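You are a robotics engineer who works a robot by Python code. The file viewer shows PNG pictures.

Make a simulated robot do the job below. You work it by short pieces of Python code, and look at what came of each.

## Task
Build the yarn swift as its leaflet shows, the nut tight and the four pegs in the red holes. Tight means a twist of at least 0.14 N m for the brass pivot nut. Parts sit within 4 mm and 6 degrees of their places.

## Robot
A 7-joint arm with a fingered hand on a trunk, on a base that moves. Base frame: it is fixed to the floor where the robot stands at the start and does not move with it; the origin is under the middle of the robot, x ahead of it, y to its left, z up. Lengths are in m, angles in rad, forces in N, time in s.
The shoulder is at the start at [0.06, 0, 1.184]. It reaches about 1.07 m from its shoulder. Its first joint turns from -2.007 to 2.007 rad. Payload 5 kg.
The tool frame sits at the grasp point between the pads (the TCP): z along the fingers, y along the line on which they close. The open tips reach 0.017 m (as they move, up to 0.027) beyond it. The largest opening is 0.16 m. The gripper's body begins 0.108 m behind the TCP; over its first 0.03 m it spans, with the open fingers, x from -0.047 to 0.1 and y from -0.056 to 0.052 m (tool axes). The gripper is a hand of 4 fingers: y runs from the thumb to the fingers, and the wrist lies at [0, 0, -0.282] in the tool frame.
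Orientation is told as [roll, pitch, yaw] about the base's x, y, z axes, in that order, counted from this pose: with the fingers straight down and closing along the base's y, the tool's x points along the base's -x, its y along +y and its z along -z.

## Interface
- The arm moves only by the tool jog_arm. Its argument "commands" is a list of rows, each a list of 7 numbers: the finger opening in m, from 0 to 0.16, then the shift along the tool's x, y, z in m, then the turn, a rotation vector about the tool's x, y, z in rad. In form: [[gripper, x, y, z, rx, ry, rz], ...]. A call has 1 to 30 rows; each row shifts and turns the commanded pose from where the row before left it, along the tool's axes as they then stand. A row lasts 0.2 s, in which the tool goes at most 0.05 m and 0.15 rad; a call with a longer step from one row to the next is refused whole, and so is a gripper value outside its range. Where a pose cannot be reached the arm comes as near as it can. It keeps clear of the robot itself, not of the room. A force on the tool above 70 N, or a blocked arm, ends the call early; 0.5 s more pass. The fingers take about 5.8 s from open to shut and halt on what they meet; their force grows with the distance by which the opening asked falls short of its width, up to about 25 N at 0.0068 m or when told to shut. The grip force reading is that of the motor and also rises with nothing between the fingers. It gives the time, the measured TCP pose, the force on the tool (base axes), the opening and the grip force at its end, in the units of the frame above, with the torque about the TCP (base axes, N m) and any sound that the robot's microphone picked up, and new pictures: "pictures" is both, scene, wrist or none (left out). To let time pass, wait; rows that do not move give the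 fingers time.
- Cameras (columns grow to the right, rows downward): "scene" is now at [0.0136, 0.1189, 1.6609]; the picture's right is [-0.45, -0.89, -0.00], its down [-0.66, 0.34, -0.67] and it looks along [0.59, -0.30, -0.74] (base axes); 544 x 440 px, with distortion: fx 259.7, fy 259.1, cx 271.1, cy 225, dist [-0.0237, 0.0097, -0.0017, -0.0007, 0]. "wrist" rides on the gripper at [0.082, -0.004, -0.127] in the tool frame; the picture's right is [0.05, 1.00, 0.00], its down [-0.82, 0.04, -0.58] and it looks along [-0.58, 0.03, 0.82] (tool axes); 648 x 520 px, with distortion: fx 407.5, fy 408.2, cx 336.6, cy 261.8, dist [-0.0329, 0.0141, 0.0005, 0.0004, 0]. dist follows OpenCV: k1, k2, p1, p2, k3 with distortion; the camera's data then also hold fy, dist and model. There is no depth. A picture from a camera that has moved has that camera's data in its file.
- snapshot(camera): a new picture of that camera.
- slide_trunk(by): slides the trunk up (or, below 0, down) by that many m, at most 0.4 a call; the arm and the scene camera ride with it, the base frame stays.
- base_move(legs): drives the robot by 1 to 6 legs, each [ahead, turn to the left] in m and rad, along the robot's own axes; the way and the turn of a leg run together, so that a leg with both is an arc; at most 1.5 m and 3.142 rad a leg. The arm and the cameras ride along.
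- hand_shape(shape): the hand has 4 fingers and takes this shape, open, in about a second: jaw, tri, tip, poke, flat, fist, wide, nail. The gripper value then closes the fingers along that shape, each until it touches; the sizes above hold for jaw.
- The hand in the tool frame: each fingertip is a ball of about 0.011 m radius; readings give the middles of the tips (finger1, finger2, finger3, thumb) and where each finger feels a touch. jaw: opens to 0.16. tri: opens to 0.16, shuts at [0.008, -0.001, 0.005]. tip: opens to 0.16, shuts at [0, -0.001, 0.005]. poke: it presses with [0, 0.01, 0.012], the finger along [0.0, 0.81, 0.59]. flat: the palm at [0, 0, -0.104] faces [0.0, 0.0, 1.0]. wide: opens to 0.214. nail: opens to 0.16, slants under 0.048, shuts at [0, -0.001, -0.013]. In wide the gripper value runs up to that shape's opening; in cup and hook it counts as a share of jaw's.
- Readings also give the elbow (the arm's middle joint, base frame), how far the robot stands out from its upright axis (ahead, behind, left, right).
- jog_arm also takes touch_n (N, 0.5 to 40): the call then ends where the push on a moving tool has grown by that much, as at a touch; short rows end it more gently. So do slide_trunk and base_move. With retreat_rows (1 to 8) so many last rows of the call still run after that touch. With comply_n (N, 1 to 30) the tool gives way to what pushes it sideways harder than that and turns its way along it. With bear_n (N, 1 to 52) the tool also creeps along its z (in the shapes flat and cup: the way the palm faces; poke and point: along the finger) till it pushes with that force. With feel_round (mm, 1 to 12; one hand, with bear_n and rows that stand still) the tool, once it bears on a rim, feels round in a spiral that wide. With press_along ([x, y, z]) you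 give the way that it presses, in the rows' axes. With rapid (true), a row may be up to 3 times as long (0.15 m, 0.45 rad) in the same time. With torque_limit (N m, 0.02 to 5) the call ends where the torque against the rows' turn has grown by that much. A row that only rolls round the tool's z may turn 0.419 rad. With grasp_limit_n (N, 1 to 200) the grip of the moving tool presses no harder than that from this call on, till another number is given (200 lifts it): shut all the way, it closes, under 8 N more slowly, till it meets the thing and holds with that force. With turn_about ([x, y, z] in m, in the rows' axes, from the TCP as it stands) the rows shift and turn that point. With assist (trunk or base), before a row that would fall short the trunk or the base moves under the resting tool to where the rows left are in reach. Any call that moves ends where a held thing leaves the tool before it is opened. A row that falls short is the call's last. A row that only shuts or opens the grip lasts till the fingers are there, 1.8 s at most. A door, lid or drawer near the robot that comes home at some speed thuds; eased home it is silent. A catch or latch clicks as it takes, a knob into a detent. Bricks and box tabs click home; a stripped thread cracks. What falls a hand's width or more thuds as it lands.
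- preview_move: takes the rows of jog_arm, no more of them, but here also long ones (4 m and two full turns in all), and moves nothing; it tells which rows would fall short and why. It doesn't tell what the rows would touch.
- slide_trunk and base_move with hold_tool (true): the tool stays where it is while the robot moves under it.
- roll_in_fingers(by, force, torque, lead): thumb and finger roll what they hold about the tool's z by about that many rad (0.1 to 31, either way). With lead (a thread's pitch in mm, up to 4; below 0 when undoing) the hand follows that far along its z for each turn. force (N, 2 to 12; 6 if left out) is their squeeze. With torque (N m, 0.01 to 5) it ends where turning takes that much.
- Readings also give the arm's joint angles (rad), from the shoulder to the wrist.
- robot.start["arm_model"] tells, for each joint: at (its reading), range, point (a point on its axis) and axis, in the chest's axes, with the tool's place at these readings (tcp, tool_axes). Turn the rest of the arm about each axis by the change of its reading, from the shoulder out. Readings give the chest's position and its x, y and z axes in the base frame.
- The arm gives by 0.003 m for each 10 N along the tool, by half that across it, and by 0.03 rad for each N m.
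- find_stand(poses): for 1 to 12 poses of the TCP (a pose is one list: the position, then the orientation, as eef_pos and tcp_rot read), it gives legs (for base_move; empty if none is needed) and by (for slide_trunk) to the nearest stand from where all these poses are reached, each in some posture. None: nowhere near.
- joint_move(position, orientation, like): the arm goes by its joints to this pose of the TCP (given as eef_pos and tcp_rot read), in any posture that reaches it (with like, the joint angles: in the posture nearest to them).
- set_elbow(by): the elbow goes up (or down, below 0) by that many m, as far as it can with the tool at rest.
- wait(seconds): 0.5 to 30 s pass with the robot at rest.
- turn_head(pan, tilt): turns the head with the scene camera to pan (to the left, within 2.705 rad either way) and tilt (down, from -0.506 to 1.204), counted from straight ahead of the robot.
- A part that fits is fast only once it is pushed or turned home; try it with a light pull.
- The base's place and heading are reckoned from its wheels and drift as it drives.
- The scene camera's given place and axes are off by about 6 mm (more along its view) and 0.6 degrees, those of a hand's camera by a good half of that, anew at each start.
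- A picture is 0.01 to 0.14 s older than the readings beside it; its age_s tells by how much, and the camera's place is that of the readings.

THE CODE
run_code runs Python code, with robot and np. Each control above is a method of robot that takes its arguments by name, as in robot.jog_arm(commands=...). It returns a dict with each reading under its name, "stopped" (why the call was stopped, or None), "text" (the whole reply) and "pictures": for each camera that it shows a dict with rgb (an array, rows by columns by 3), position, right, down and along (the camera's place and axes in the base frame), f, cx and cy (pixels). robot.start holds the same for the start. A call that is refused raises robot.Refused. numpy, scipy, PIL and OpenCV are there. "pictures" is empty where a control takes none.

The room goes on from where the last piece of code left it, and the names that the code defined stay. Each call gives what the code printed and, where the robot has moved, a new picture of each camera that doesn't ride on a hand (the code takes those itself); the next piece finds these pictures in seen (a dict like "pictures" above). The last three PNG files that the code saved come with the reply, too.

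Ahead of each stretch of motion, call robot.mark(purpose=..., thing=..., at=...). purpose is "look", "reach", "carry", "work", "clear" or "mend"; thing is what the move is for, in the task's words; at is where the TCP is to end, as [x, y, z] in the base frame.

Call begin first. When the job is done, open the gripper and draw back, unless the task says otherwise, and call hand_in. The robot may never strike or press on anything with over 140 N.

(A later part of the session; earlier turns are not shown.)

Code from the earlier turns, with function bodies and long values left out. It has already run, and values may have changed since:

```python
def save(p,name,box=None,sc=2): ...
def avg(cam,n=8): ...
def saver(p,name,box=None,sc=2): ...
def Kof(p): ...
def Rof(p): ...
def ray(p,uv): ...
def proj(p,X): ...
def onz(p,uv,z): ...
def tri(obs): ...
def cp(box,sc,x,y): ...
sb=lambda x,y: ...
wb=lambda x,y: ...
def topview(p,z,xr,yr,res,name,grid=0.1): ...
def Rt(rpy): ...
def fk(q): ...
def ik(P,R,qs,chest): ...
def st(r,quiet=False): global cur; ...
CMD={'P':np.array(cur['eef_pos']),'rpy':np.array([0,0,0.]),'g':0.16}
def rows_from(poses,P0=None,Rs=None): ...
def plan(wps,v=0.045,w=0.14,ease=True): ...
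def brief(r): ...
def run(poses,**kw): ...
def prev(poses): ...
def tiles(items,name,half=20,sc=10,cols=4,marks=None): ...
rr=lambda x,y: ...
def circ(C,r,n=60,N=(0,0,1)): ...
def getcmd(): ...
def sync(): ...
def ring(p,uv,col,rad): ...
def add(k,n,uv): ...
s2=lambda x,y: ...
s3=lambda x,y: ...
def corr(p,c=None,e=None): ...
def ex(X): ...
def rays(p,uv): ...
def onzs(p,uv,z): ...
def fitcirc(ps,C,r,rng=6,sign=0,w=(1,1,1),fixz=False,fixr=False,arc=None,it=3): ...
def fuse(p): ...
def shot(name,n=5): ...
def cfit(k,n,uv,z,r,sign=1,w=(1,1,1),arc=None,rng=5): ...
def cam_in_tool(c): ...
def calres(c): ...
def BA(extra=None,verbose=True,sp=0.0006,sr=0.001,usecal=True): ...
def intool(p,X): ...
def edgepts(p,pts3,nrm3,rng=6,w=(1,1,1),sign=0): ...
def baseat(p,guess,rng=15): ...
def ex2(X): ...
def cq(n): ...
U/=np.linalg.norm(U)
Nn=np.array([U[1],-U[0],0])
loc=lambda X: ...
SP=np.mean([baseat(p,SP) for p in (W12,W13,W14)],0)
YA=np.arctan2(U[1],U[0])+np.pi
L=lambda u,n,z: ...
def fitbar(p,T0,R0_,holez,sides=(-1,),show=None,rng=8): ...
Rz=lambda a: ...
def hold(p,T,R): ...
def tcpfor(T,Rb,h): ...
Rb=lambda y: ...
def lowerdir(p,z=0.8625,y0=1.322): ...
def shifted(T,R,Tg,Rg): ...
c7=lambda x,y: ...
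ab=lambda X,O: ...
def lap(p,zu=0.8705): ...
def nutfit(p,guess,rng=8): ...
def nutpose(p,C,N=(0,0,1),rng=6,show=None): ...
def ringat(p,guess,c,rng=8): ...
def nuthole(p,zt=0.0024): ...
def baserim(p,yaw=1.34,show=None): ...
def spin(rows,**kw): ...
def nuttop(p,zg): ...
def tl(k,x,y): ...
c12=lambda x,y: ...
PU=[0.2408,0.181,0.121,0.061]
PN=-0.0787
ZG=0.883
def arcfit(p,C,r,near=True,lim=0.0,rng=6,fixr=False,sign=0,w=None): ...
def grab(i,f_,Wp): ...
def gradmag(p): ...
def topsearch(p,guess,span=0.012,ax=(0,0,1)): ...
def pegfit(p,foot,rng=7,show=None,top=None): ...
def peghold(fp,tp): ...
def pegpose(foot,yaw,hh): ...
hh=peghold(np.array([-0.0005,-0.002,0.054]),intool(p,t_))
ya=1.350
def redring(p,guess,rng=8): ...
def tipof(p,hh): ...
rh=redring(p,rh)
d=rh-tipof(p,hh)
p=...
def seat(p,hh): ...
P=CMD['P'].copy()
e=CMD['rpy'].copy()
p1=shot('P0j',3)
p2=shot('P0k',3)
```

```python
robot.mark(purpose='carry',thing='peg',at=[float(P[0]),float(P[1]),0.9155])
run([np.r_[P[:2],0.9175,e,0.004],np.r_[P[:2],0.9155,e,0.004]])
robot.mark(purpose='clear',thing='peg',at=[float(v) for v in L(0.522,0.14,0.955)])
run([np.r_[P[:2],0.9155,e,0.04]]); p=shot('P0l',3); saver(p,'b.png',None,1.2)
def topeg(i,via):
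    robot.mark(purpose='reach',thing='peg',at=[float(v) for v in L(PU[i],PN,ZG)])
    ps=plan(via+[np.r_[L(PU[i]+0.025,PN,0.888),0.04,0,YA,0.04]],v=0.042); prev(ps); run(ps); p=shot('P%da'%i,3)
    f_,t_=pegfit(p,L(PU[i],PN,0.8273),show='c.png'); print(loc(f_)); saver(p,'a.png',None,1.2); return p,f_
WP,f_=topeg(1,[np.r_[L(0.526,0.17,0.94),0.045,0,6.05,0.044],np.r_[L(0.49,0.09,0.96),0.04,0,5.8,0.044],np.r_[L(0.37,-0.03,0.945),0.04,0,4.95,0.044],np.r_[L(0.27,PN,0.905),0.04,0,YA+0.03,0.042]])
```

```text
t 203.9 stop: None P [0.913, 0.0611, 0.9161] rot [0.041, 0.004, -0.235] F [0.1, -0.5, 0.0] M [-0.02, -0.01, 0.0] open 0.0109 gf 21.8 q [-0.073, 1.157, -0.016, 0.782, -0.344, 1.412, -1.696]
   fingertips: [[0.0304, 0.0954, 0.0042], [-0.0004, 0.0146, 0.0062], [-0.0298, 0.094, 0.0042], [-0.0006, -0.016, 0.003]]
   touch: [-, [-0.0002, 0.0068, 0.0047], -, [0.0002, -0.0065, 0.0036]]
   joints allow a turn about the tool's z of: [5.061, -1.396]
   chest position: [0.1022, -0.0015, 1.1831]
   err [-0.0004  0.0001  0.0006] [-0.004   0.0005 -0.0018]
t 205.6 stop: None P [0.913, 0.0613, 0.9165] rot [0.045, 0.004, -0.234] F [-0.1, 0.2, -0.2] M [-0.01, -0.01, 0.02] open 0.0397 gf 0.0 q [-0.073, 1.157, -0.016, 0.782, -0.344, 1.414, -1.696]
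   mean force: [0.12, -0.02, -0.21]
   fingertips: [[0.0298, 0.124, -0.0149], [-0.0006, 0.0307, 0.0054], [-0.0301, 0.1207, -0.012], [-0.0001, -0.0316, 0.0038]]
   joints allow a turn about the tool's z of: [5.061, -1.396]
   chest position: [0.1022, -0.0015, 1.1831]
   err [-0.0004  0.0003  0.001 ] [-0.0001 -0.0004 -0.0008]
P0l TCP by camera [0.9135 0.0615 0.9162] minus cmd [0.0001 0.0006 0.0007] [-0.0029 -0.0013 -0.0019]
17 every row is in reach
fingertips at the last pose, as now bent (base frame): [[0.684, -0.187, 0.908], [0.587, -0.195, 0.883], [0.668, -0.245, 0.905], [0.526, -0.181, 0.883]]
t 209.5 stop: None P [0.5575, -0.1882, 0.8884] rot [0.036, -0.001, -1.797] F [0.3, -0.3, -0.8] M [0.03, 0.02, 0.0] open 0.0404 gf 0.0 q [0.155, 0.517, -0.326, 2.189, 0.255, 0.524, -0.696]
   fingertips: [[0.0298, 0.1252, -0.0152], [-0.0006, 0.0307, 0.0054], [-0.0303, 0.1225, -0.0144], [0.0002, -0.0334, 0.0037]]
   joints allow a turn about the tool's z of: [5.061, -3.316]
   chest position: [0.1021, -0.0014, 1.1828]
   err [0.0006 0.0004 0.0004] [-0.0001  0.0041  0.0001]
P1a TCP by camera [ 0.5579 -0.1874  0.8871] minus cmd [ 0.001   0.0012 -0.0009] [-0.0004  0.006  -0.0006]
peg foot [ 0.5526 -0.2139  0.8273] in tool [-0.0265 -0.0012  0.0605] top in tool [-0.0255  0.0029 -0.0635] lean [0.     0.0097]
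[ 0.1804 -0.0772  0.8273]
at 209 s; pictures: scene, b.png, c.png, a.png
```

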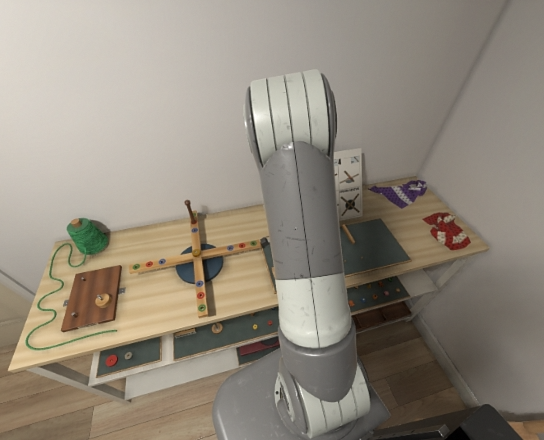

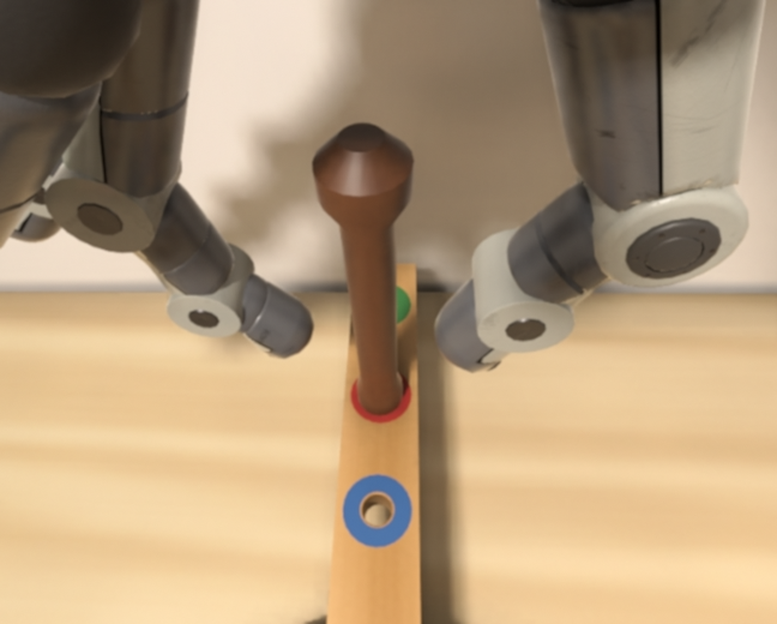

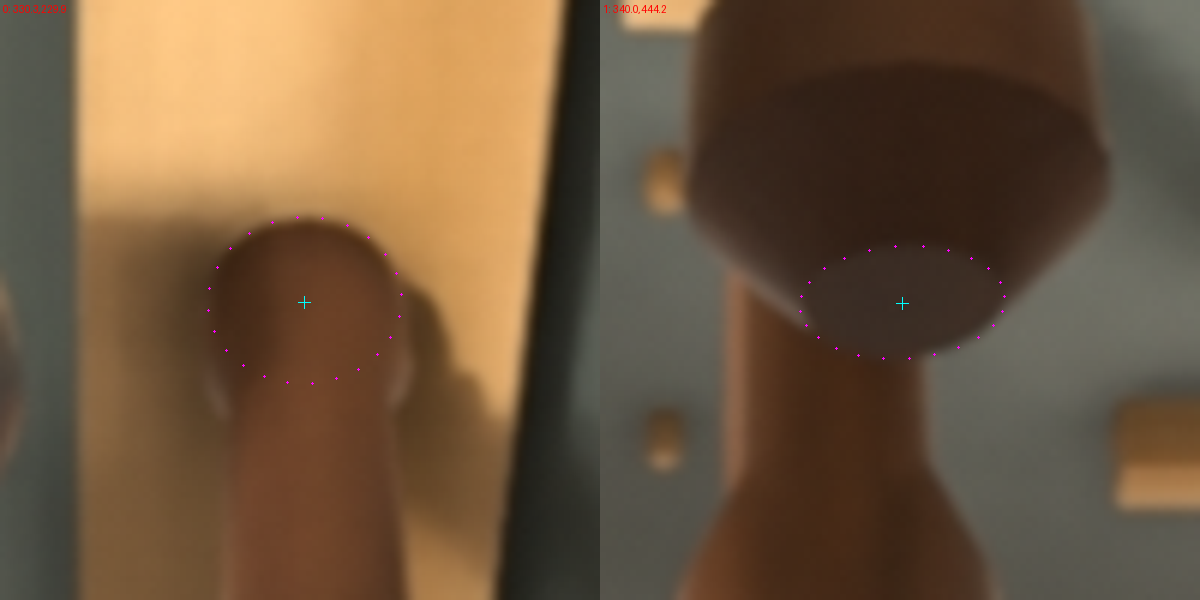

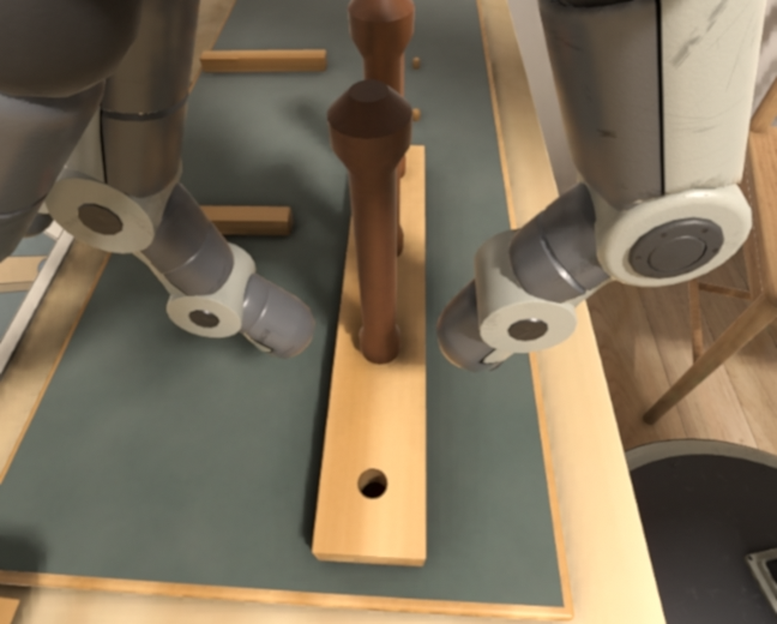

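```python
def grab(i,f_,Wp):
    err=Wp['P']-CMD['P']; G=np.r_[(f_+0.0004*Nn+0.0008*U-0.7*err)[:2],ZG]
    run(plan([np.r_[G,0.04,0,YA,0.03]],v=0.016)); p=shot('P%db'%i,3); f_,t_=pegfit(p,f_); d=intool(p,f_+(t_-f_)*0.4)+[0,0.0004,0]; print('shaft in tool',d)
    if np.abs(d[:2]).max()>0.003: saver(p,'a.png'); return None
    ps=[]
    if np.abs(d[:2]).max()>0.001: G=G+0.8*p['R']@[d[0],d[1],0]; ps=[np.r_[G,0.04,0,YA,0.026]]
    run(ps+[np.r_[G,0.04,0,YA,0.004]]); p=shot('P%dc'%i,3); f_,t_=pegfit(p,f_)
    return peghold(intool(p,f_),intool(p,t_)) if cur['grasp_force']>15 and cur['opening']>0.008 else None
def carry(i,hh,HOLE,via,yaw=YA):
    robot.mark(purpose='carry',thing='peg',at=[float(HOLE[0]),float(HOLE[1]),0.916]); G=CMD['P'].copy()
    g=pegpose(HOLE+[0,0,0.042],yaw,hh); up=[np.r_[G+[0,0,z],CMD['rpy'],0.004] for z in (0.003,0.01,0.02)]
    CMD['P']=up[-1][:3]; ps=plan([np.r_[G+[0,0,0.04],CMD['rpy'],0.004]]+[np.r_[v,g[3:],0.004] for v in via]+[np.r_[g,0.004]],v=0.04); CMD['P']=G; ps=np.r_[up,ps]; prev(ps)
    run(ps); p=shot('P%de'%i); saver(p,'a.png',None,1.5)
    f_,t_=pegfit(p,p['P']+p['R']@hh[0],show='b.png',rng=5); return p,peghold(intool(p,f_),intool(p,t_)),redring(p,HOLE,12)
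hh=grab(1,f_,WP)
if hh:
    HOLE=np.r_[SP[:2]+0.17*np.array([np.cos(ya),np.sin(ya)]),0.8625]
    p,hh,rh=carry(1,hh,HOLE,[L(0.27,-0.06,0.975),L(0.6,0.02,0.98)])
```

```text
t 210.8 stop: None P [0.5529, -0.2139, 0.8823] rot [0.036, -0.001, -1.797] F [-0.3, -0.3, 0.6] M [-0.06, 0.01, 0.0] open 0.0283 gf 0.2 q [0.225, 0.541, -0.314, 2.164, 0.257, 0.524, -0.754]
   fingertips: [[0.0304, 0.1241, -0.0139], [0.0002, 0.0246, 0.0058], [-0.0303, 0.1225, -0.0144], [-0.0005, -0.0276, 0.0032]]
   joints allow a turn about the tool's z of: [4.887, -3.316]
   chest position: [0.1021, -0.0016, 1.1828]
   err [ 0.0002 -0.0002 -0.0007] [-0.0001  0.0041  0.0001]
P1b TCP by camera [ 0.5528 -0.213   0.8822] minus cmd [ 0.0001  0.0007 -0.0008] [-0.0022  0.0057  0.0002]
peg foot [ 0.5512 -0.2132  0.8273] in tool [-0.     -0.0036  0.0549] top in tool [ 0.0007  0.0007 -0.0691] lean [0.0008 0.0081]
shaft in tool [ 0.0003 -0.0015  0.0053]
t 212.5 stop: None P [0.5526, -0.2126, 0.8827] rot [0.036, -0.003, -1.797] F [0.0, -0.2, 0.2] M [0.0, -0.04, 0.01] open 0.0111 gf 22.4 q [0.225, 0.541, -0.314, 2.166, 0.258, 0.522, -0.754]
   fingertips: [[0.03, 0.115, -0.0065], [0.0, 0.0133, 0.0059], [-0.0298, 0.1134, -0.0076], [0.0001, -0.0176, 0.003]]
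   touch: [-, [0.0011, 0.006, 0.0052], -, [0.0004, -0.0077, 0.0045]]
   joints allow a turn about the tool's z of: [4.887, -3.316]
   chest position: [0.1021, -0.0016, 1.1828]
   err [ 0.001   0.0006 -0.0003] [-0.002   0.0046  0.0001]
P1c TCP by camera [ 0.5534 -0.2137  0.8814] minus cmd [ 0.0018 -0.0005 -0.0016] [-0.001   0.0039  0.0002]
peg foot [ 0.5515 -0.213   0.8273] in tool [-0.0001 -0.0035  0.0547] top in tool [-0.0004  0.0038 -0.0692] lean [ 0.0218 -0.0048]
20 every row is in reach
fingertips at the last pose, as now bent (base frame): [[0.903, 0.267, 0.973], [0.798, 0.26, 0.954], [0.889, 0.209, 0.973], [0.768, 0.267, 0.955]]
t 217.0 stop: None P [0.7857, 0.2611, 0.9597] rot [0.06, -0.002, -1.8] F [0.9, -0.7, -0.2] M [0.01, 0.0, 0.03] open 0.011 gf 21.8 q [-0.604, 0.841, -0.309, 1.318, -0.077, 1.136, 0.19]
   fingertips: [[0.0292, 0.0951, 0.0042], [0.0, 0.0133, 0.0059], [-0.0298, 0.0937, 0.0034], [0.0001, -0.0176, 0.003]]
   touch: [-, [0.0014, 0.0064, 0.0047], -, [0.0008, -0.0078, 0.0045]]
   joints allow a turn about the tool's z of: [3.84, -3.665]
   chest position: [0.1021, -0.0015, 1.1833]
   err [ 0.0009 -0.0023  0.0004] [-0.0001 -0.0015 -0.0029]
P1e TCP by camera [0.786  0.2609 0.9582] minus cmd [ 0.0012 -0.0026 -0.001 ] [-0.0001 -0.002  -0.0033]
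peg foot [0.7852 0.261  0.9042] in tool [-0.     -0.0039  0.0546] top in tool [-0.0004  0.0042 -0.0691] lean [ 0.0048 -0.0024]
red ring [0.7858 0.2624 0.8625 0.0123] 102 from spindle 0.1694
at 217 s; pictures: scene, a.png, b.png
```

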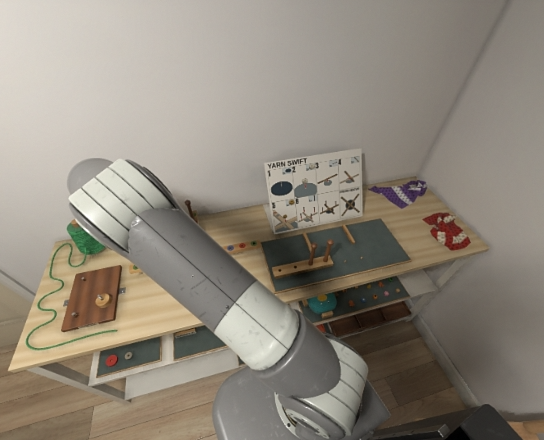

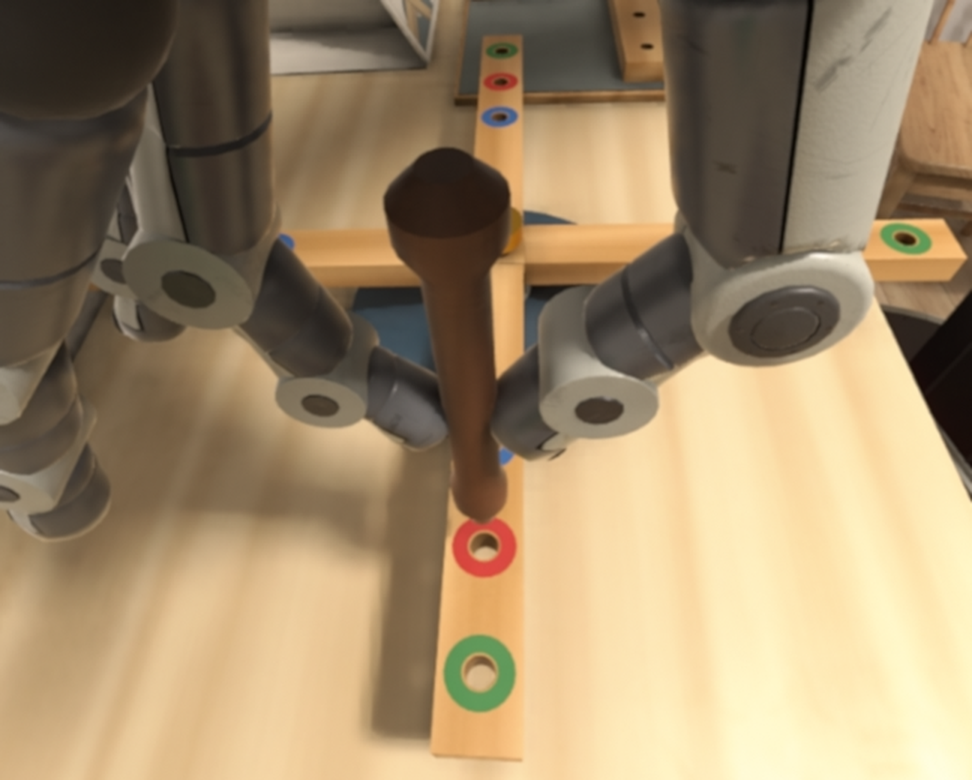

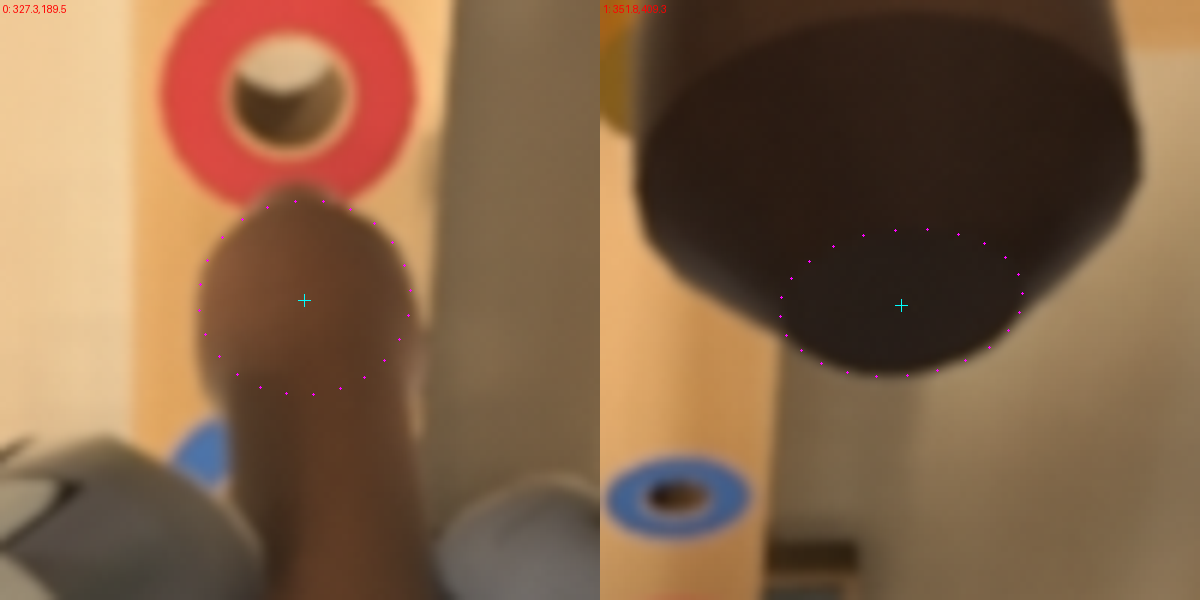

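```python
def insert(i,p,hh,rh):
    e=CMD['rpy'].copy(); err=p['P']-CMD['P']; P=CMD['P']+rh-tipof(p,hh)+[0,0,0.005]+0.5*err
    run(plan([np.r_[P,e,0.004]],v=0.012)); p=shot('P%df'%i,3); rh=redring(p,rh); d=rh-tipof(p,hh); print(d)
    if np.linalg.norm(d[:2])>0.0016:
        run([np.r_[CMD['P']+np.r_[0.85*d[:2],-0.002],e,0.004]]); p=shot('P%df2'%i,3); rh=redring(p,rh); d=rh-tipof(p,hh); print(d)
    save(p,'b.png',(270,130,390,250),5)
    if np.linalg.norm(d[:2])>0.0016: return False
    P=CMD['P']+np.r_[0.8*d[:2],0]; D=-d[2]+0.015+0.003
    r=run([np.r_[P-[0,0,dz],e,0.004] for dz in np.linspace(0.001,D,8)],touch_n=3.5); p=shot('P%dg'%i,3); gap=seat(p,hh); saver(p,'a.png',None,1.5)
    return (not r['stopped']) and gap<0.001
ok=insert(1,p,hh,rh); print(ok)
```

```text
t 218.1 stop: None P [0.7848, 0.2633, 0.9369] rot [0.062, 0.001, -1.799] F [-0.1, 0.3, -0.1] M [0.02, 0.01, 0.01] open 0.011 gf 21.9 q [-0.6, 0.869, -0.3, 1.325, -0.058, 1.091, 0.202]
   fingertips: [[0.0292, 0.0951, 0.0042], [0.0, 0.0133, 0.0059], [-0.0298, 0.0937, 0.0034], [0.0001, -0.0176, 0.003]]
   touch: [-, [0.0008, 0.0059, 0.0045], -, [0.0012, -0.0077, 0.0034]]
   joints allow a turn about the tool's z of: [3.84, -3.665]
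   chest position: [0.1022, -0.0013, 1.1833]
   err [-0.0011 -0.0003 -0.0005] [ 0.0024 -0.0041 -0.0019]
P1f TCP by camera [0.7866 0.2637 0.9369] minus cmd [ 0.0007  0.0001 -0.0005] [ 0.0023 -0.0048 -0.0021]
red ring [0.7849 0.2644 0.8625 0.0122] 80 from spindle 0.1711
[-0.0004  0.0007 -0.0046]
t 220.1 stop: None P [0.7858, 0.2646, 0.9157] rot [0.062, 0.001, -1.799] F [-0.4, -0.1, -0.2] M [0.02, 0.0, 0.0] open 0.011 gf 21.9 q [-0.609, 0.904, -0.312, 1.326, -0.019, 1.056, 0.201]
   fingertips: [[0.0292, 0.0951, 0.0042], [0.0, 0.0133, 0.0059], [-0.0298, 0.0937, 0.0034], [0.0001, -0.0176, 0.003]]
   touch: [-, [0.0015, 0.0059, 0.005], -, [0.0006, -0.0079, 0.0036]]
   joints allow a turn about the tool's z of: [3.665, -3.665]
   chest position: [0.1002, -0.0005, 1.1836]
   err [0.0002 0.0004 0.0009] [ 0.0024 -0.0041 -0.0019]
P1g TCP by camera [0.7839 0.2645 0.9142] minus cmd [-0.0017  0.0003 -0.0006] [ 0.0005 -0.0036 -0.0021]
red ring [0.7842 0.2632 0.8602 0.0125] 56 from spindle 0.1698
foot [0.7842 0.2639 0.8602] in tool [-0.0008 -0.0039  0.0546] gap mm -1.5
True
at 220 s; pictures: scene, b.png, a.png
```

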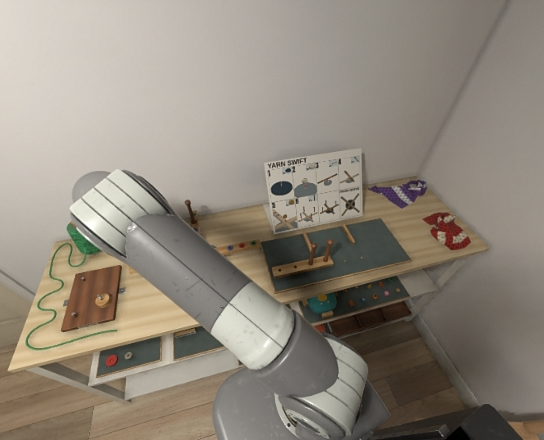

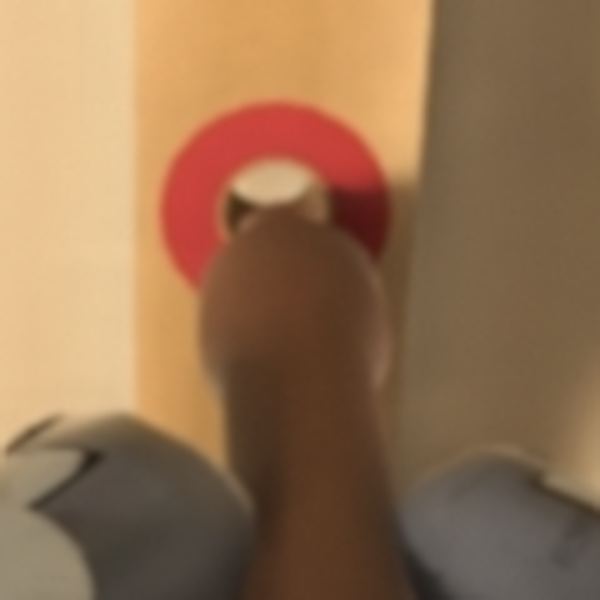

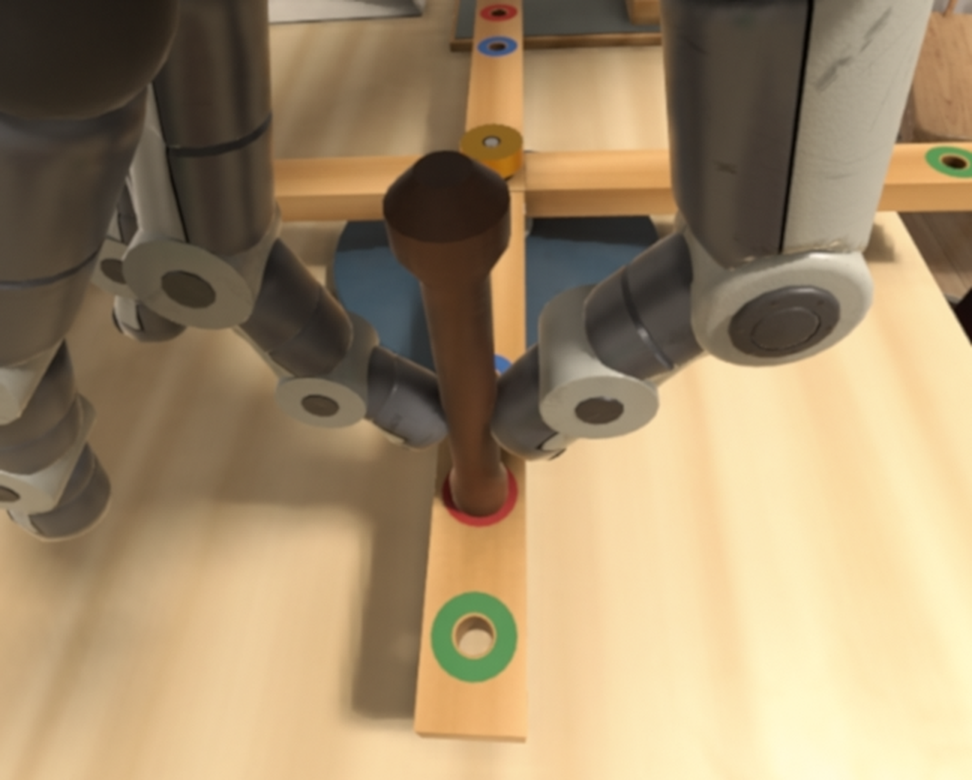

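```python
def release(i):
    robot.mark(purpose='clear',thing='peg',at=[float(v) for v in CMD['P']-0.06*U+[0,0,0.04]])
    run([np.r_[CMD['P'],CMD['rpy'],0.04]]); return shot('P%dl'%i,3)
p=release(1); l0=loc(CMD['P'])
WP,f_=topeg(2,[np.r_[L(l0[0]-0.06,l0[1],0.96),0.055,0,YA,0.044],np.r_[L(0.5,-0.02,0.965),0.045,0,YA,0.044],np.r_[L(0.24,PN,0.91),0.04,0,YA,0.042]])
if np.linalg.norm(loc(f_)[:2]-[PU[2],PN])<0.004 and not cur['stopped']:
    hh=grab(2,f_,WP)
    if hh:
        HOLE=np.r_[SP[:2]-0.17*np.array([np.sin(ya),-np.cos(ya)]),0.8625]
        p,hh,rh=carry(2,hh,HOLE,[L(0.21,-0.085,0.965),L(0.44,-0.12,0.975)])
```

```text
t 221.7 stop: None P [0.7859, 0.2647, 0.916] rot [0.062, 0.001, -1.799] F [-0.5, 0.7, -0.3] M [-0.02, 0.01, 0.01] open 0.0399 gf 0.0 q [-0.609, 0.902, -0.312, 1.328, -0.019, 1.054, 0.201]
   mean force: [-0.19, 0.08, 0.0]
   fingertips: [[0.0296, 0.1226, -0.014], [0.0004, 0.0302, 0.0059], [-0.0298, 0.1245, -0.0144], [-0.0003, -0.0323, 0.0038]]
   joints allow a turn about the tool's z of: [3.665, -3.665]
   chest position: [0.1002, -0.0004, 1.1836]
   err [0.0003 0.0005 0.0012] [ 0.0024 -0.0041 -0.0019]
P1l TCP by camera [0.7839 0.2645 0.9146] minus cmd [-0.0017  0.0003 -0.0002] [ 0.0008 -0.0042 -0.0019]
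17 every row is in reach
fingertips at the last pose, as now bent (base frame): [[0.669, -0.245, 0.907], [0.573, -0.254, 0.883], [0.657, -0.304, 0.907], [0.513, -0.24, 0.883]]
t 225.6 stop: None P [0.5442, -0.2489, 0.8886] rot [0.043, 0.0, -1.796] F [0.2, 0.0, -0.3] M [0.01, -0.01, -0.01] open 0.0389 gf 0.0 q [0.337, 0.534, -0.283, 2.138, 0.215, 0.543, -0.808]
   fingertips: [[0.0304, 0.1243, -0.0142], [0.0004, 0.0302, 0.0059], [-0.0303, 0.1246, -0.0154], [-0.0003, -0.0323, 0.0038]]
   joints allow a turn about the tool's z of: [5.236, -3.142]
   chest position: [0.1034, 0.0001, 1.1826]
   err [ 0.0008 -0.0018  0.0006] [-0.0007 -0.0029  0.0011]
P2a TCP by camera [ 0.5424 -0.2501  0.8889] minus cmd [-0.001  -0.0031  0.0009] [-0.0048 -0.0031  0.0007]
peg foot [ 0.5375 -0.2722  0.8273] in tool [-0.0233 -0.0033  0.0614] top in tool [-0.0222  0.0018 -0.0625] lean [0.     0.0113]
[ 0.1201 -0.0789  0.8273]
t 226.9 stop: None P [0.5392, -0.2702, 0.8838] rot [0.043, -0.002, -1.796] F [-0.4, -0.4, -0.2] M [0.02, -0.05, 0.02] open 0.0289 gf 0.0 q [0.393, 0.56, -0.272, 2.112, 0.218, 0.543, -0.855]
   fingertips: [[0.0303, 0.1231, -0.0141], [0.0004, 0.0208, 0.0048], [-0.0307, 0.1228, -0.0142], [0.0005, -0.0254, 0.0022]]
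   joints allow a turn about the tool's z of: [5.236, -3.142]
   chest position: [0.1034, 0.0, 1.1826]
   err [ 0.0011 -0.0004  0.0008] [-0.0026 -0.0025  0.0011]
P2b TCP by camera [ 0.5387 -0.2708  0.883 ] minus cmd [ 0.0006 -0.001  -0.    ] [-0.0027 -0.0032  0.0007]
peg foot [ 0.5379 -0.2718  0.8273] in tool [-0.0014 -0.0032  0.056 ] top in tool [-0.0011  0.0022 -0.0679] lean [0.0016 0.004 ]
shaft in tool [-0.0013 -0.0006  0.0064]
t 228.6 stop: None P [0.5374, -0.2718, 0.883] rot [0.044, -0.001, -1.795] F [-0.5, 0.4, -0.7] M [0.03, -0.05, 0.0] open 0.0111 gf 22.5 q [0.396, 0.559, -0.271, 2.115, 0.22, 0.541, -0.857]
   fingertips: [[0.0297, 0.1134, -0.0055], [-0.0003, 0.0137, 0.0056], [-0.03, 0.1099, -0.0025], [-0.0004, -0.0166, 0.0032]]
   touch: [-, [-0.0005, 0.0068, 0.0044], -, [-0.0003, -0.0073, 0.0043]]
   joints allow a turn about the tool's z of: [5.236, -3.142]
   chest position: [0.1034, 0.0, 1.1826]
   err [-0.     -0.0011  0.    ] [-0.0019 -0.0037  0.0021]
P2c TCP by camera [ 0.5368 -0.2712  0.8818] minus cmd [-0.0006 -0.0004 -0.0012] [-0.0034 -0.0032  0.    ]
peg foot [ 0.5369 -0.2724  0.8273] in tool [-0.0009 -0.0024  0.0551] top in tool [-0.0011  0.0042 -0.0688] lean [ 0.0089 -0.0024]
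17 every row is in reach
fingertips at the last pose, as now bent (base frame): [[0.697, 0.14, 0.972], [0.595, 0.133, 0.955], [0.681, 0.082, 0.969], [0.565, 0.14, 0.956]]
t 232.5 stop: None P [0.5822, 0.1342, 0.9598] rot [0.052, 0.001, -1.798] F [0.1, -0.5, -0.3] M [-0.04, -0.02, -0.01] open 0.0111 gf 22.2 q [-0.548, 0.346, -0.246, 2.175, -0.077, 0.684, 0.286]
   fingertips: [[0.03, 0.0952, 0.0045], [-0.0003, 0.0137, 0.0056], [-0.0293, 0.094, 0.0048], [-0.0004, -0.0166, 0.0032]]
   touch: [-, [-0.0007, 0.0072, 0.0054], -, [-0.0003, -0.0064, 0.0032]]
   joints allow a turn about the tool's z of: [4.363, -4.014]
   chest position: [0.1034, 0.0001, 1.1826]
   err [ 0.0011 -0.0016  0.0002] [ 0.0034  0.0004 -0.0009]
P2e TCP by camera [0.5834 0.1333 0.9584] minus cmd [ 0.0023 -0.0025 -0.0012] [0.001  0.0022 0.0004]
peg foot [0.5826 0.1328 0.904 ] in tool [-0.0009 -0.0028  0.055 ] top in tool [-0.0011  0.0046 -0.0687] lean [ 0.0081 -0.0032]
red ring [0.5818 0.1337 0.8625 0.0123] 95 from spindle 0.1694
at 233 s; pictures: scene, c.png, a.png, b.png
```

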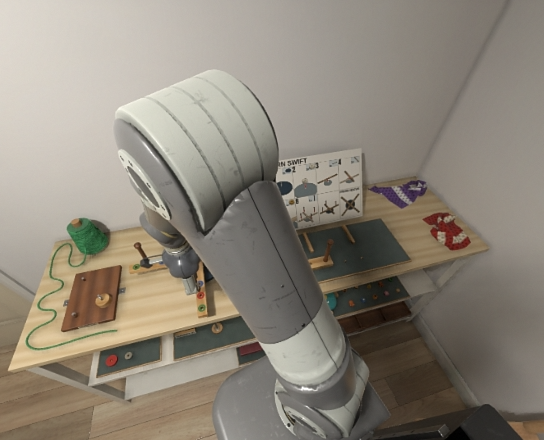

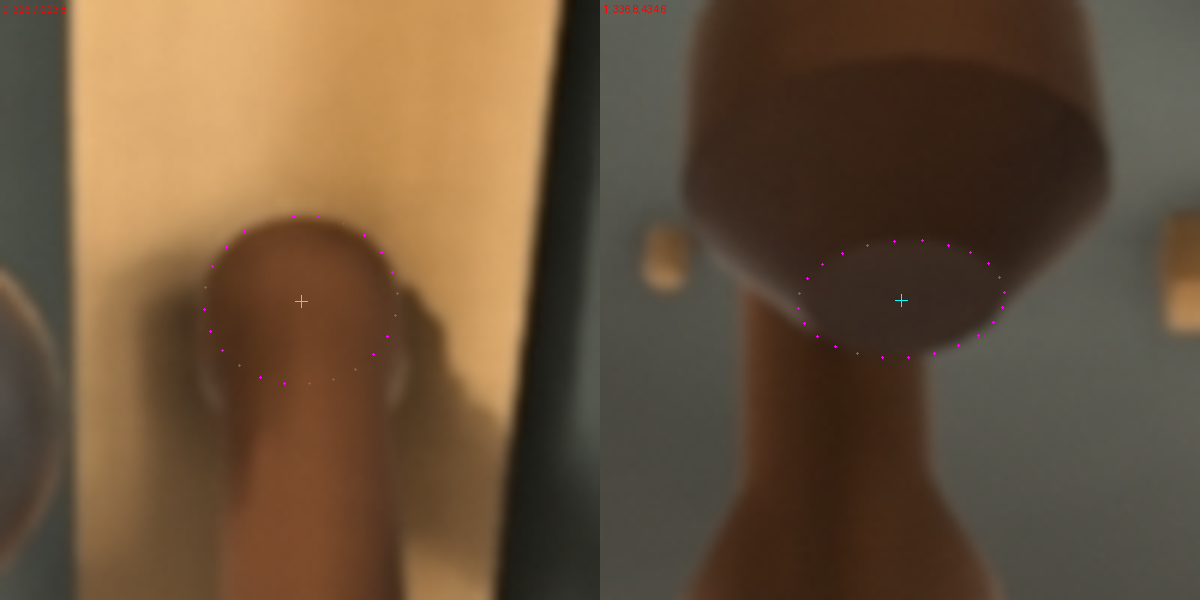

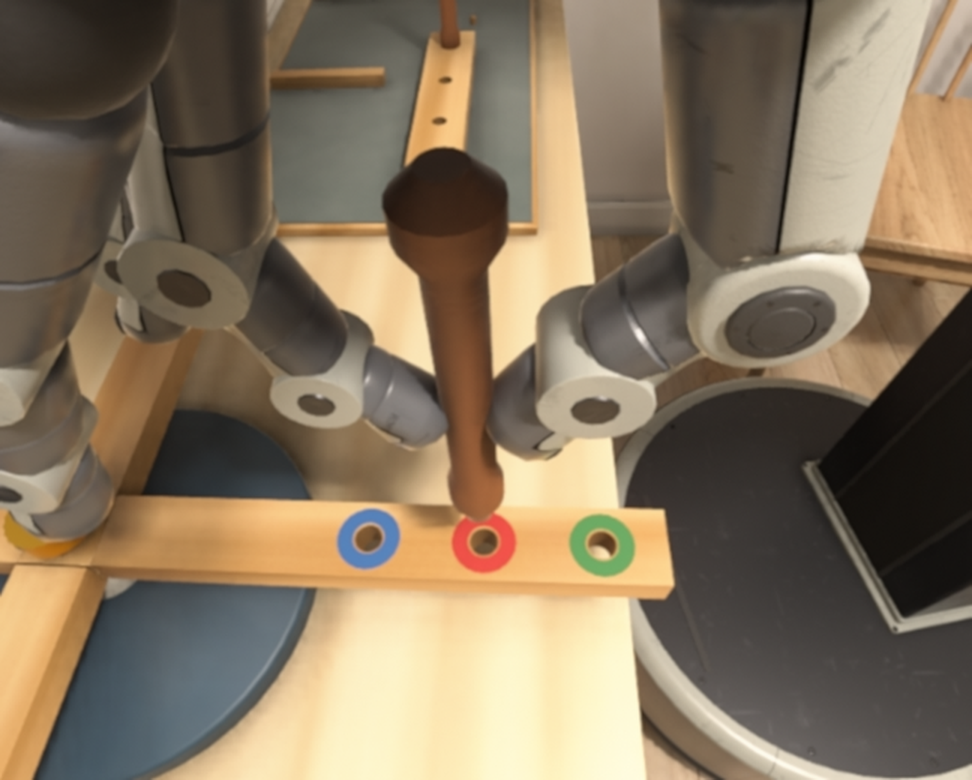

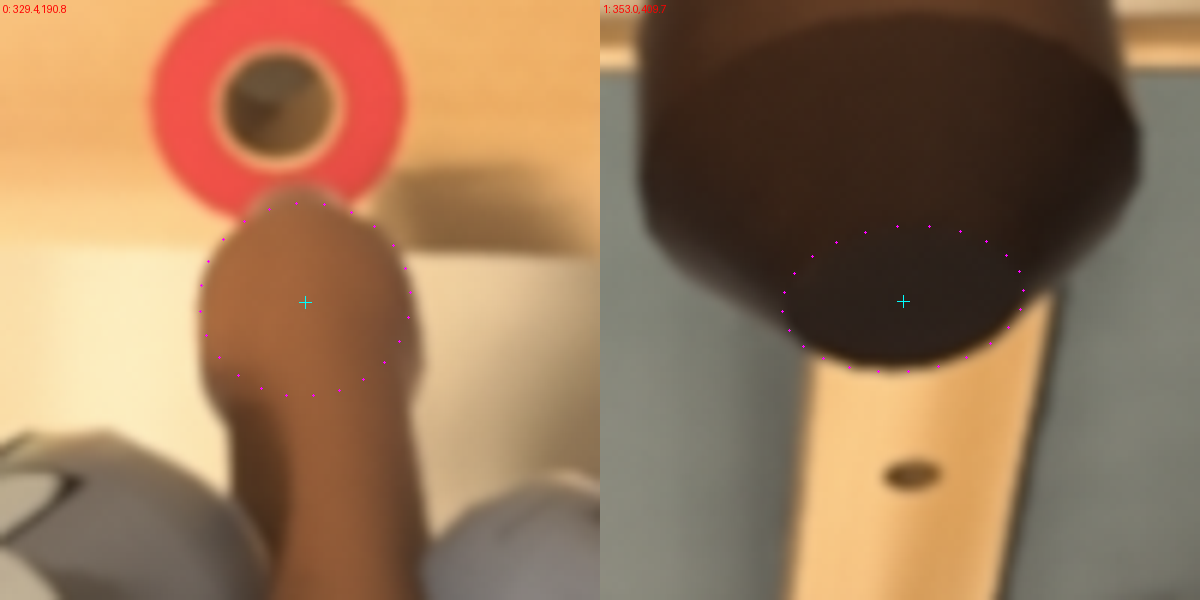

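```python
ok=insert(2,p,hh,rh); print(ok)
```

```text
t 233.6 stop: None P [0.5816, 0.1365, 0.9386] rot [0.052, 0.003, -1.796] F [-0.4, 0.1, -0.1] M [0.04, 0.01, 0.0] open 0.0111 gf 22.1 q [-0.538, 0.389, -0.23, 2.182, -0.042, 0.623, 0.29]
   fingertips: [[0.03, 0.0952, 0.0045], [-0.0003, 0.0137, 0.0056], [-0.0293, 0.094, 0.0048], [-0.0004, -0.0166, 0.0032]]
   touch: [-, [-0.0002, 0.0066, 0.0054], -, [-0.0001, -0.0073, 0.0042]]
   joints allow a turn about the tool's z of: [4.363, -4.014]
   chest position: [0.1035, 0.0003, 1.1826]
   err [0.0004 0.0009 0.0007] [ 0.0053 -0.0001  0.0011]
P2f TCP by camera [0.5822 0.1363 0.9388] minus cmd [0.001  0.0007 0.0009] [0.003  0.0027 0.0008]
red ring [0.5812 0.1352 0.8625 0.0123] 81 from spindle 0.1702
[-0.0004 -0.0005 -0.0061]
t 235.7 stop: None P [0.58, 0.1359, 0.9145] rot [0.052, 0.003, -1.796] F [0.7, 0.2, -0.3] M [-0.03, -0.02, -0.02] open 0.0111 gf 22.0 q [-0.52, 0.442, -0.211, 2.19, -0.002, 0.552, 0.291]
   fingertips: [[0.03, 0.0952, 0.0045], [-0.0003, 0.0137, 0.0056], [-0.0293, 0.094, 0.0048], [-0.0004, -0.0166, 0.0032]]
   touch: [-, [0.0005, 0.0067, 0.005], -, [0.0002, -0.0069, 0.0038]]
   joints allow a turn about the tool's z of: [4.189, -4.189]
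   chest position: [0.1033, 0.0002, 1.1826]
   err [-0.0009  0.0007  0.0007] [ 0.0053 -0.0001  0.0011]
P2g TCP by camera [0.5806 0.1344 0.9141] minus cmd [-0.0003 -0.0008  0.0003] [ 0.003  -0.0008 -0.0004]
red ring [0.5807 0.134  0.8592 0.0125] 69 from spindle 0.1705
foot [0.5804 0.1342 0.8592] in tool [-0.001  -0.0026  0.0551] gap mm -0.4
True
at 236 s; pictures: scene, b.png, a.png
```

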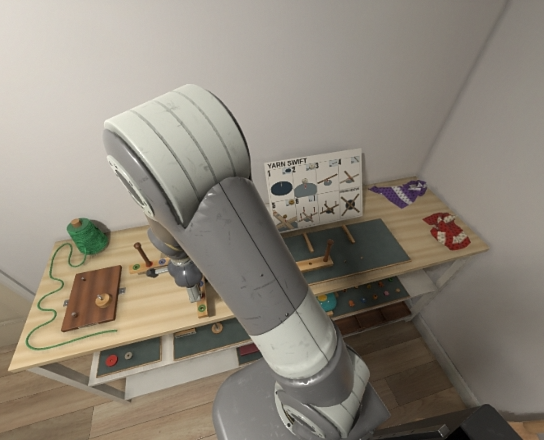

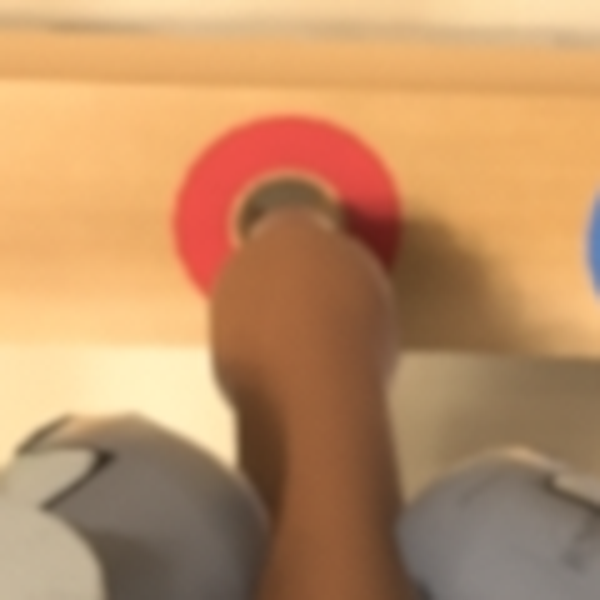

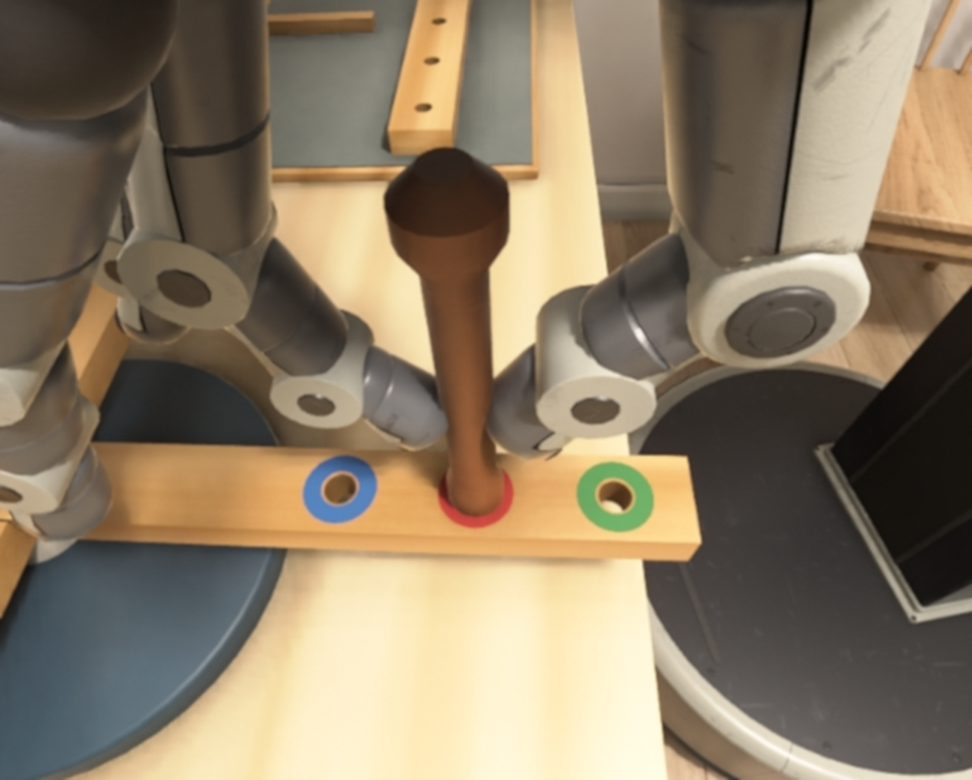

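```python
p=release(2); l0=loc(CMD['P'])
WP,f_=topeg(3,[np.r_[L(l0[0]-0.06,l0[1],0.945),0.05,0,YA,0.044],np.r_[L(0.36,-0.105,0.945),0.045,0,YA,0.044],np.r_[L(0.18,PN,0.905),0.04,0,YA,0.042]])
if np.linalg.norm(loc(f_)[:2]-[PU[3],PN])<0.004 and not cur['stopped']:
    hh=grab(3,f_,WP)
    if hh:
        HOLE=np.r_[SP[:2]-0.17*np.array([np.cos(ya),np.sin(ya)]),0.8625]
        p,hh,rh=carry(3,hh,HOLE,[L(0.14,-0.055,0.965),L(0.30,0.025,0.975)])
```

```text
t 237.3 stop: None P [0.5804, 0.1357, 0.9145] rot [0.052, 0.003, -1.796] F [-0.4, 0.4, 0.9] M [0.02, 0.01, 0.0] open 0.0386 gf 0.0 q [-0.518, 0.442, -0.211, 2.19, -0.002, 0.553, 0.29]
   mean force: [-0.01, -0.16, -0.06]
   fingertips: [[0.0307, 0.124, -0.0141], [0.0002, 0.0302, 0.0052], [-0.0297, 0.1236, -0.0149], [-0.0004, -0.0318, 0.0039]]
   joints allow a turn about the tool's z of: [4.189, -4.189]
   chest position: [0.1034, 0.0002, 1.1826]
   err [-0.0005  0.0005  0.0007] [ 0.0053 -0.0001  0.0011]
P2l TCP by camera [0.581  0.1342 0.9142] minus cmd [ 0.     -0.001   0.0004] [ 0.0031 -0.0006 -0.0005]
13 every row is in reach
fingertips at the last pose, as now bent (base frame): [[0.657, -0.304, 0.907], [0.559, -0.312, 0.883], [0.643, -0.362, 0.907], [0.499, -0.298, 0.883]]
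t 240.4 stop: None P [0.5296, -0.3042, 0.8884] rot [0.043, 0.0, -1.795] F [-0.5, 0.9, 0.6] M [-0.03, 0.03, 0.01] open 0.0398 gf 0.1 q [0.536, 0.559, -0.19, 2.07, 0.112, 0.574, -0.845]
   fingertips: [[0.0303, 0.124, -0.0155], [0.0002, 0.0302, 0.0052], [-0.0299, 0.1229, -0.0126], [-0.0005, -0.0335, 0.0036]]
   joints allow a turn about the tool's z of: [5.411, -2.967]
   chest position: [0.1034, 0.0001, 1.1826]
   err [-0.0004  0.0013  0.0004] [-0.0007 -0.0029  0.0021]
P3a TCP by camera [ 0.5297 -0.3048  0.8892] minus cmd [-0.0003  0.0007  0.0012] [-0.0012 -0.0038  0.0006]
peg foot [ 0.5248 -0.3311  0.8273] in tool [-0.027  -0.0015  0.0615] top in tool [-0.0257  0.0036 -0.0624] lean [0.     0.0113]
[ 0.0599 -0.078   0.8273]
t 241.6 stop: None P [0.5259, -0.3324, 0.8843] rot [0.043, 0.0, -1.795] F [0.6, 0.9, -0.3] M [0.0, -0.01, 0.0] open 0.0302 gf 0.0 q [0.593, 0.593, -0.185, 2.019, 0.105, 0.593, -0.897]
   fingertips: [[0.0301, 0.1213, -0.0117], [-0.0006, 0.0242, 0.0057], [-0.0297, 0.1226, -0.0141], [-0.0002, -0.0273, 0.0032]]
   joints allow a turn about the tool's z of: [5.411, -2.967]
   chest position: [0.1034, 0.0, 1.1826]
   err [ 0.0003 -0.0012  0.0013] [-0.0007 -0.0029  0.0021]
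P3b TCP by camera [ 0.526  -0.3333  0.8842] minus cmd [ 0.0004 -0.0022  0.0012] [-0.0031 -0.0031  0.0028]
peg foot [ 0.5248 -0.3306  0.8273] in tool [ 0.002  -0.0041  0.0568] top in tool [ 0.0028  0.0013 -0.0671] lean [0.0016 0.0073]
shaft in tool [ 0.0023 -0.0015  0.0073]
t 243.3 stop: None P [0.5248, -0.3297, 0.8844] rot [0.043, -0.002, -1.795] F [1.2, -0.1, -0.9] M [0.02, 0.02, 0.01] open 0.0091 gf 19.8 q [0.59, 0.592, -0.185, 2.026, 0.106, 0.588, -0.894]
   fingertips: [[0.0303, 0.1145, -0.0068], [0.0003, 0.0139, 0.0059], [-0.03, 0.1149, -0.007], [0.0, -0.0169, 0.0046]]
   touch: [-, [-0.0003, 0.0072, 0.0055], -, [-0.0003, -0.0063, 0.0035]]
   joints allow a turn about the tool's z of: [5.411, -2.967]
   chest position: [0.1034, 0.0, 1.1826]
   err [-0.     -0.0006  0.0015] [-0.0026 -0.0025  0.0021]
P3c TCP by camera [ 0.5246 -0.3307  0.8842] minus cmd [-0.0002 -0.0017  0.0012] [-0.0016 -0.0042  0.0011]
peg foot [ 0.524  -0.3307  0.8273] in tool [-0.0005 -0.003   0.0569] top in tool [-0.0013  0.005  -0.0669] lean [ 0.0194 -0.0097]
14 every row is in reach
fingertips at the last pose, as now bent (base frame): [[0.828, -0.064, 0.976], [0.724, -0.071, 0.957], [0.814, -0.122, 0.976], [0.693, -0.064, 0.957]]
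t 246.5 stop: None P [0.7106, -0.0684, 0.9606] rot [0.067, -0.009, -1.797] F [0.4, -0.7, 0.1] M [0.01, 0.0, -0.02] open 0.0091 gf 19.1 q [-0.056, 0.546, -0.213, 1.833, -0.072, 0.829, -0.22]
   fingertips: [[0.0301, 0.0958, 0.0041], [0.0003, 0.0139, 0.0059], [-0.0301, 0.1055, 0.0017], [0.0, -0.0169, 0.0046]]
   touch: [-, [0.0006, 0.007, 0.0049], -, [0.0004, -0.0068, 0.0039]]
   joints allow a turn about the tool's z of: [4.887, -3.316]
   chest position: [0.1029, -0.0002, 1.184]
   err [ 0.0011 -0.001  -0.0009] [-0.003  -0.0016  0.0001]
P3e TCP by camera [ 0.7098 -0.0685  0.9594] minus cmd [ 0.0003 -0.001  -0.002 ] [-0.002   0.0002 -0.0013]
peg foot [ 0.7105 -0.0696  0.903 ] in tool [-0.0006 -0.0032  0.0569] top in tool [-0.0015  0.0052 -0.0668] lean [0.0024 0.0008]
red ring [ 0.7106 -0.0682  0.8625  0.0123] 103 from spindle 0.1697
at 247 s; pictures: scene, c.png, a.png, b.png
```

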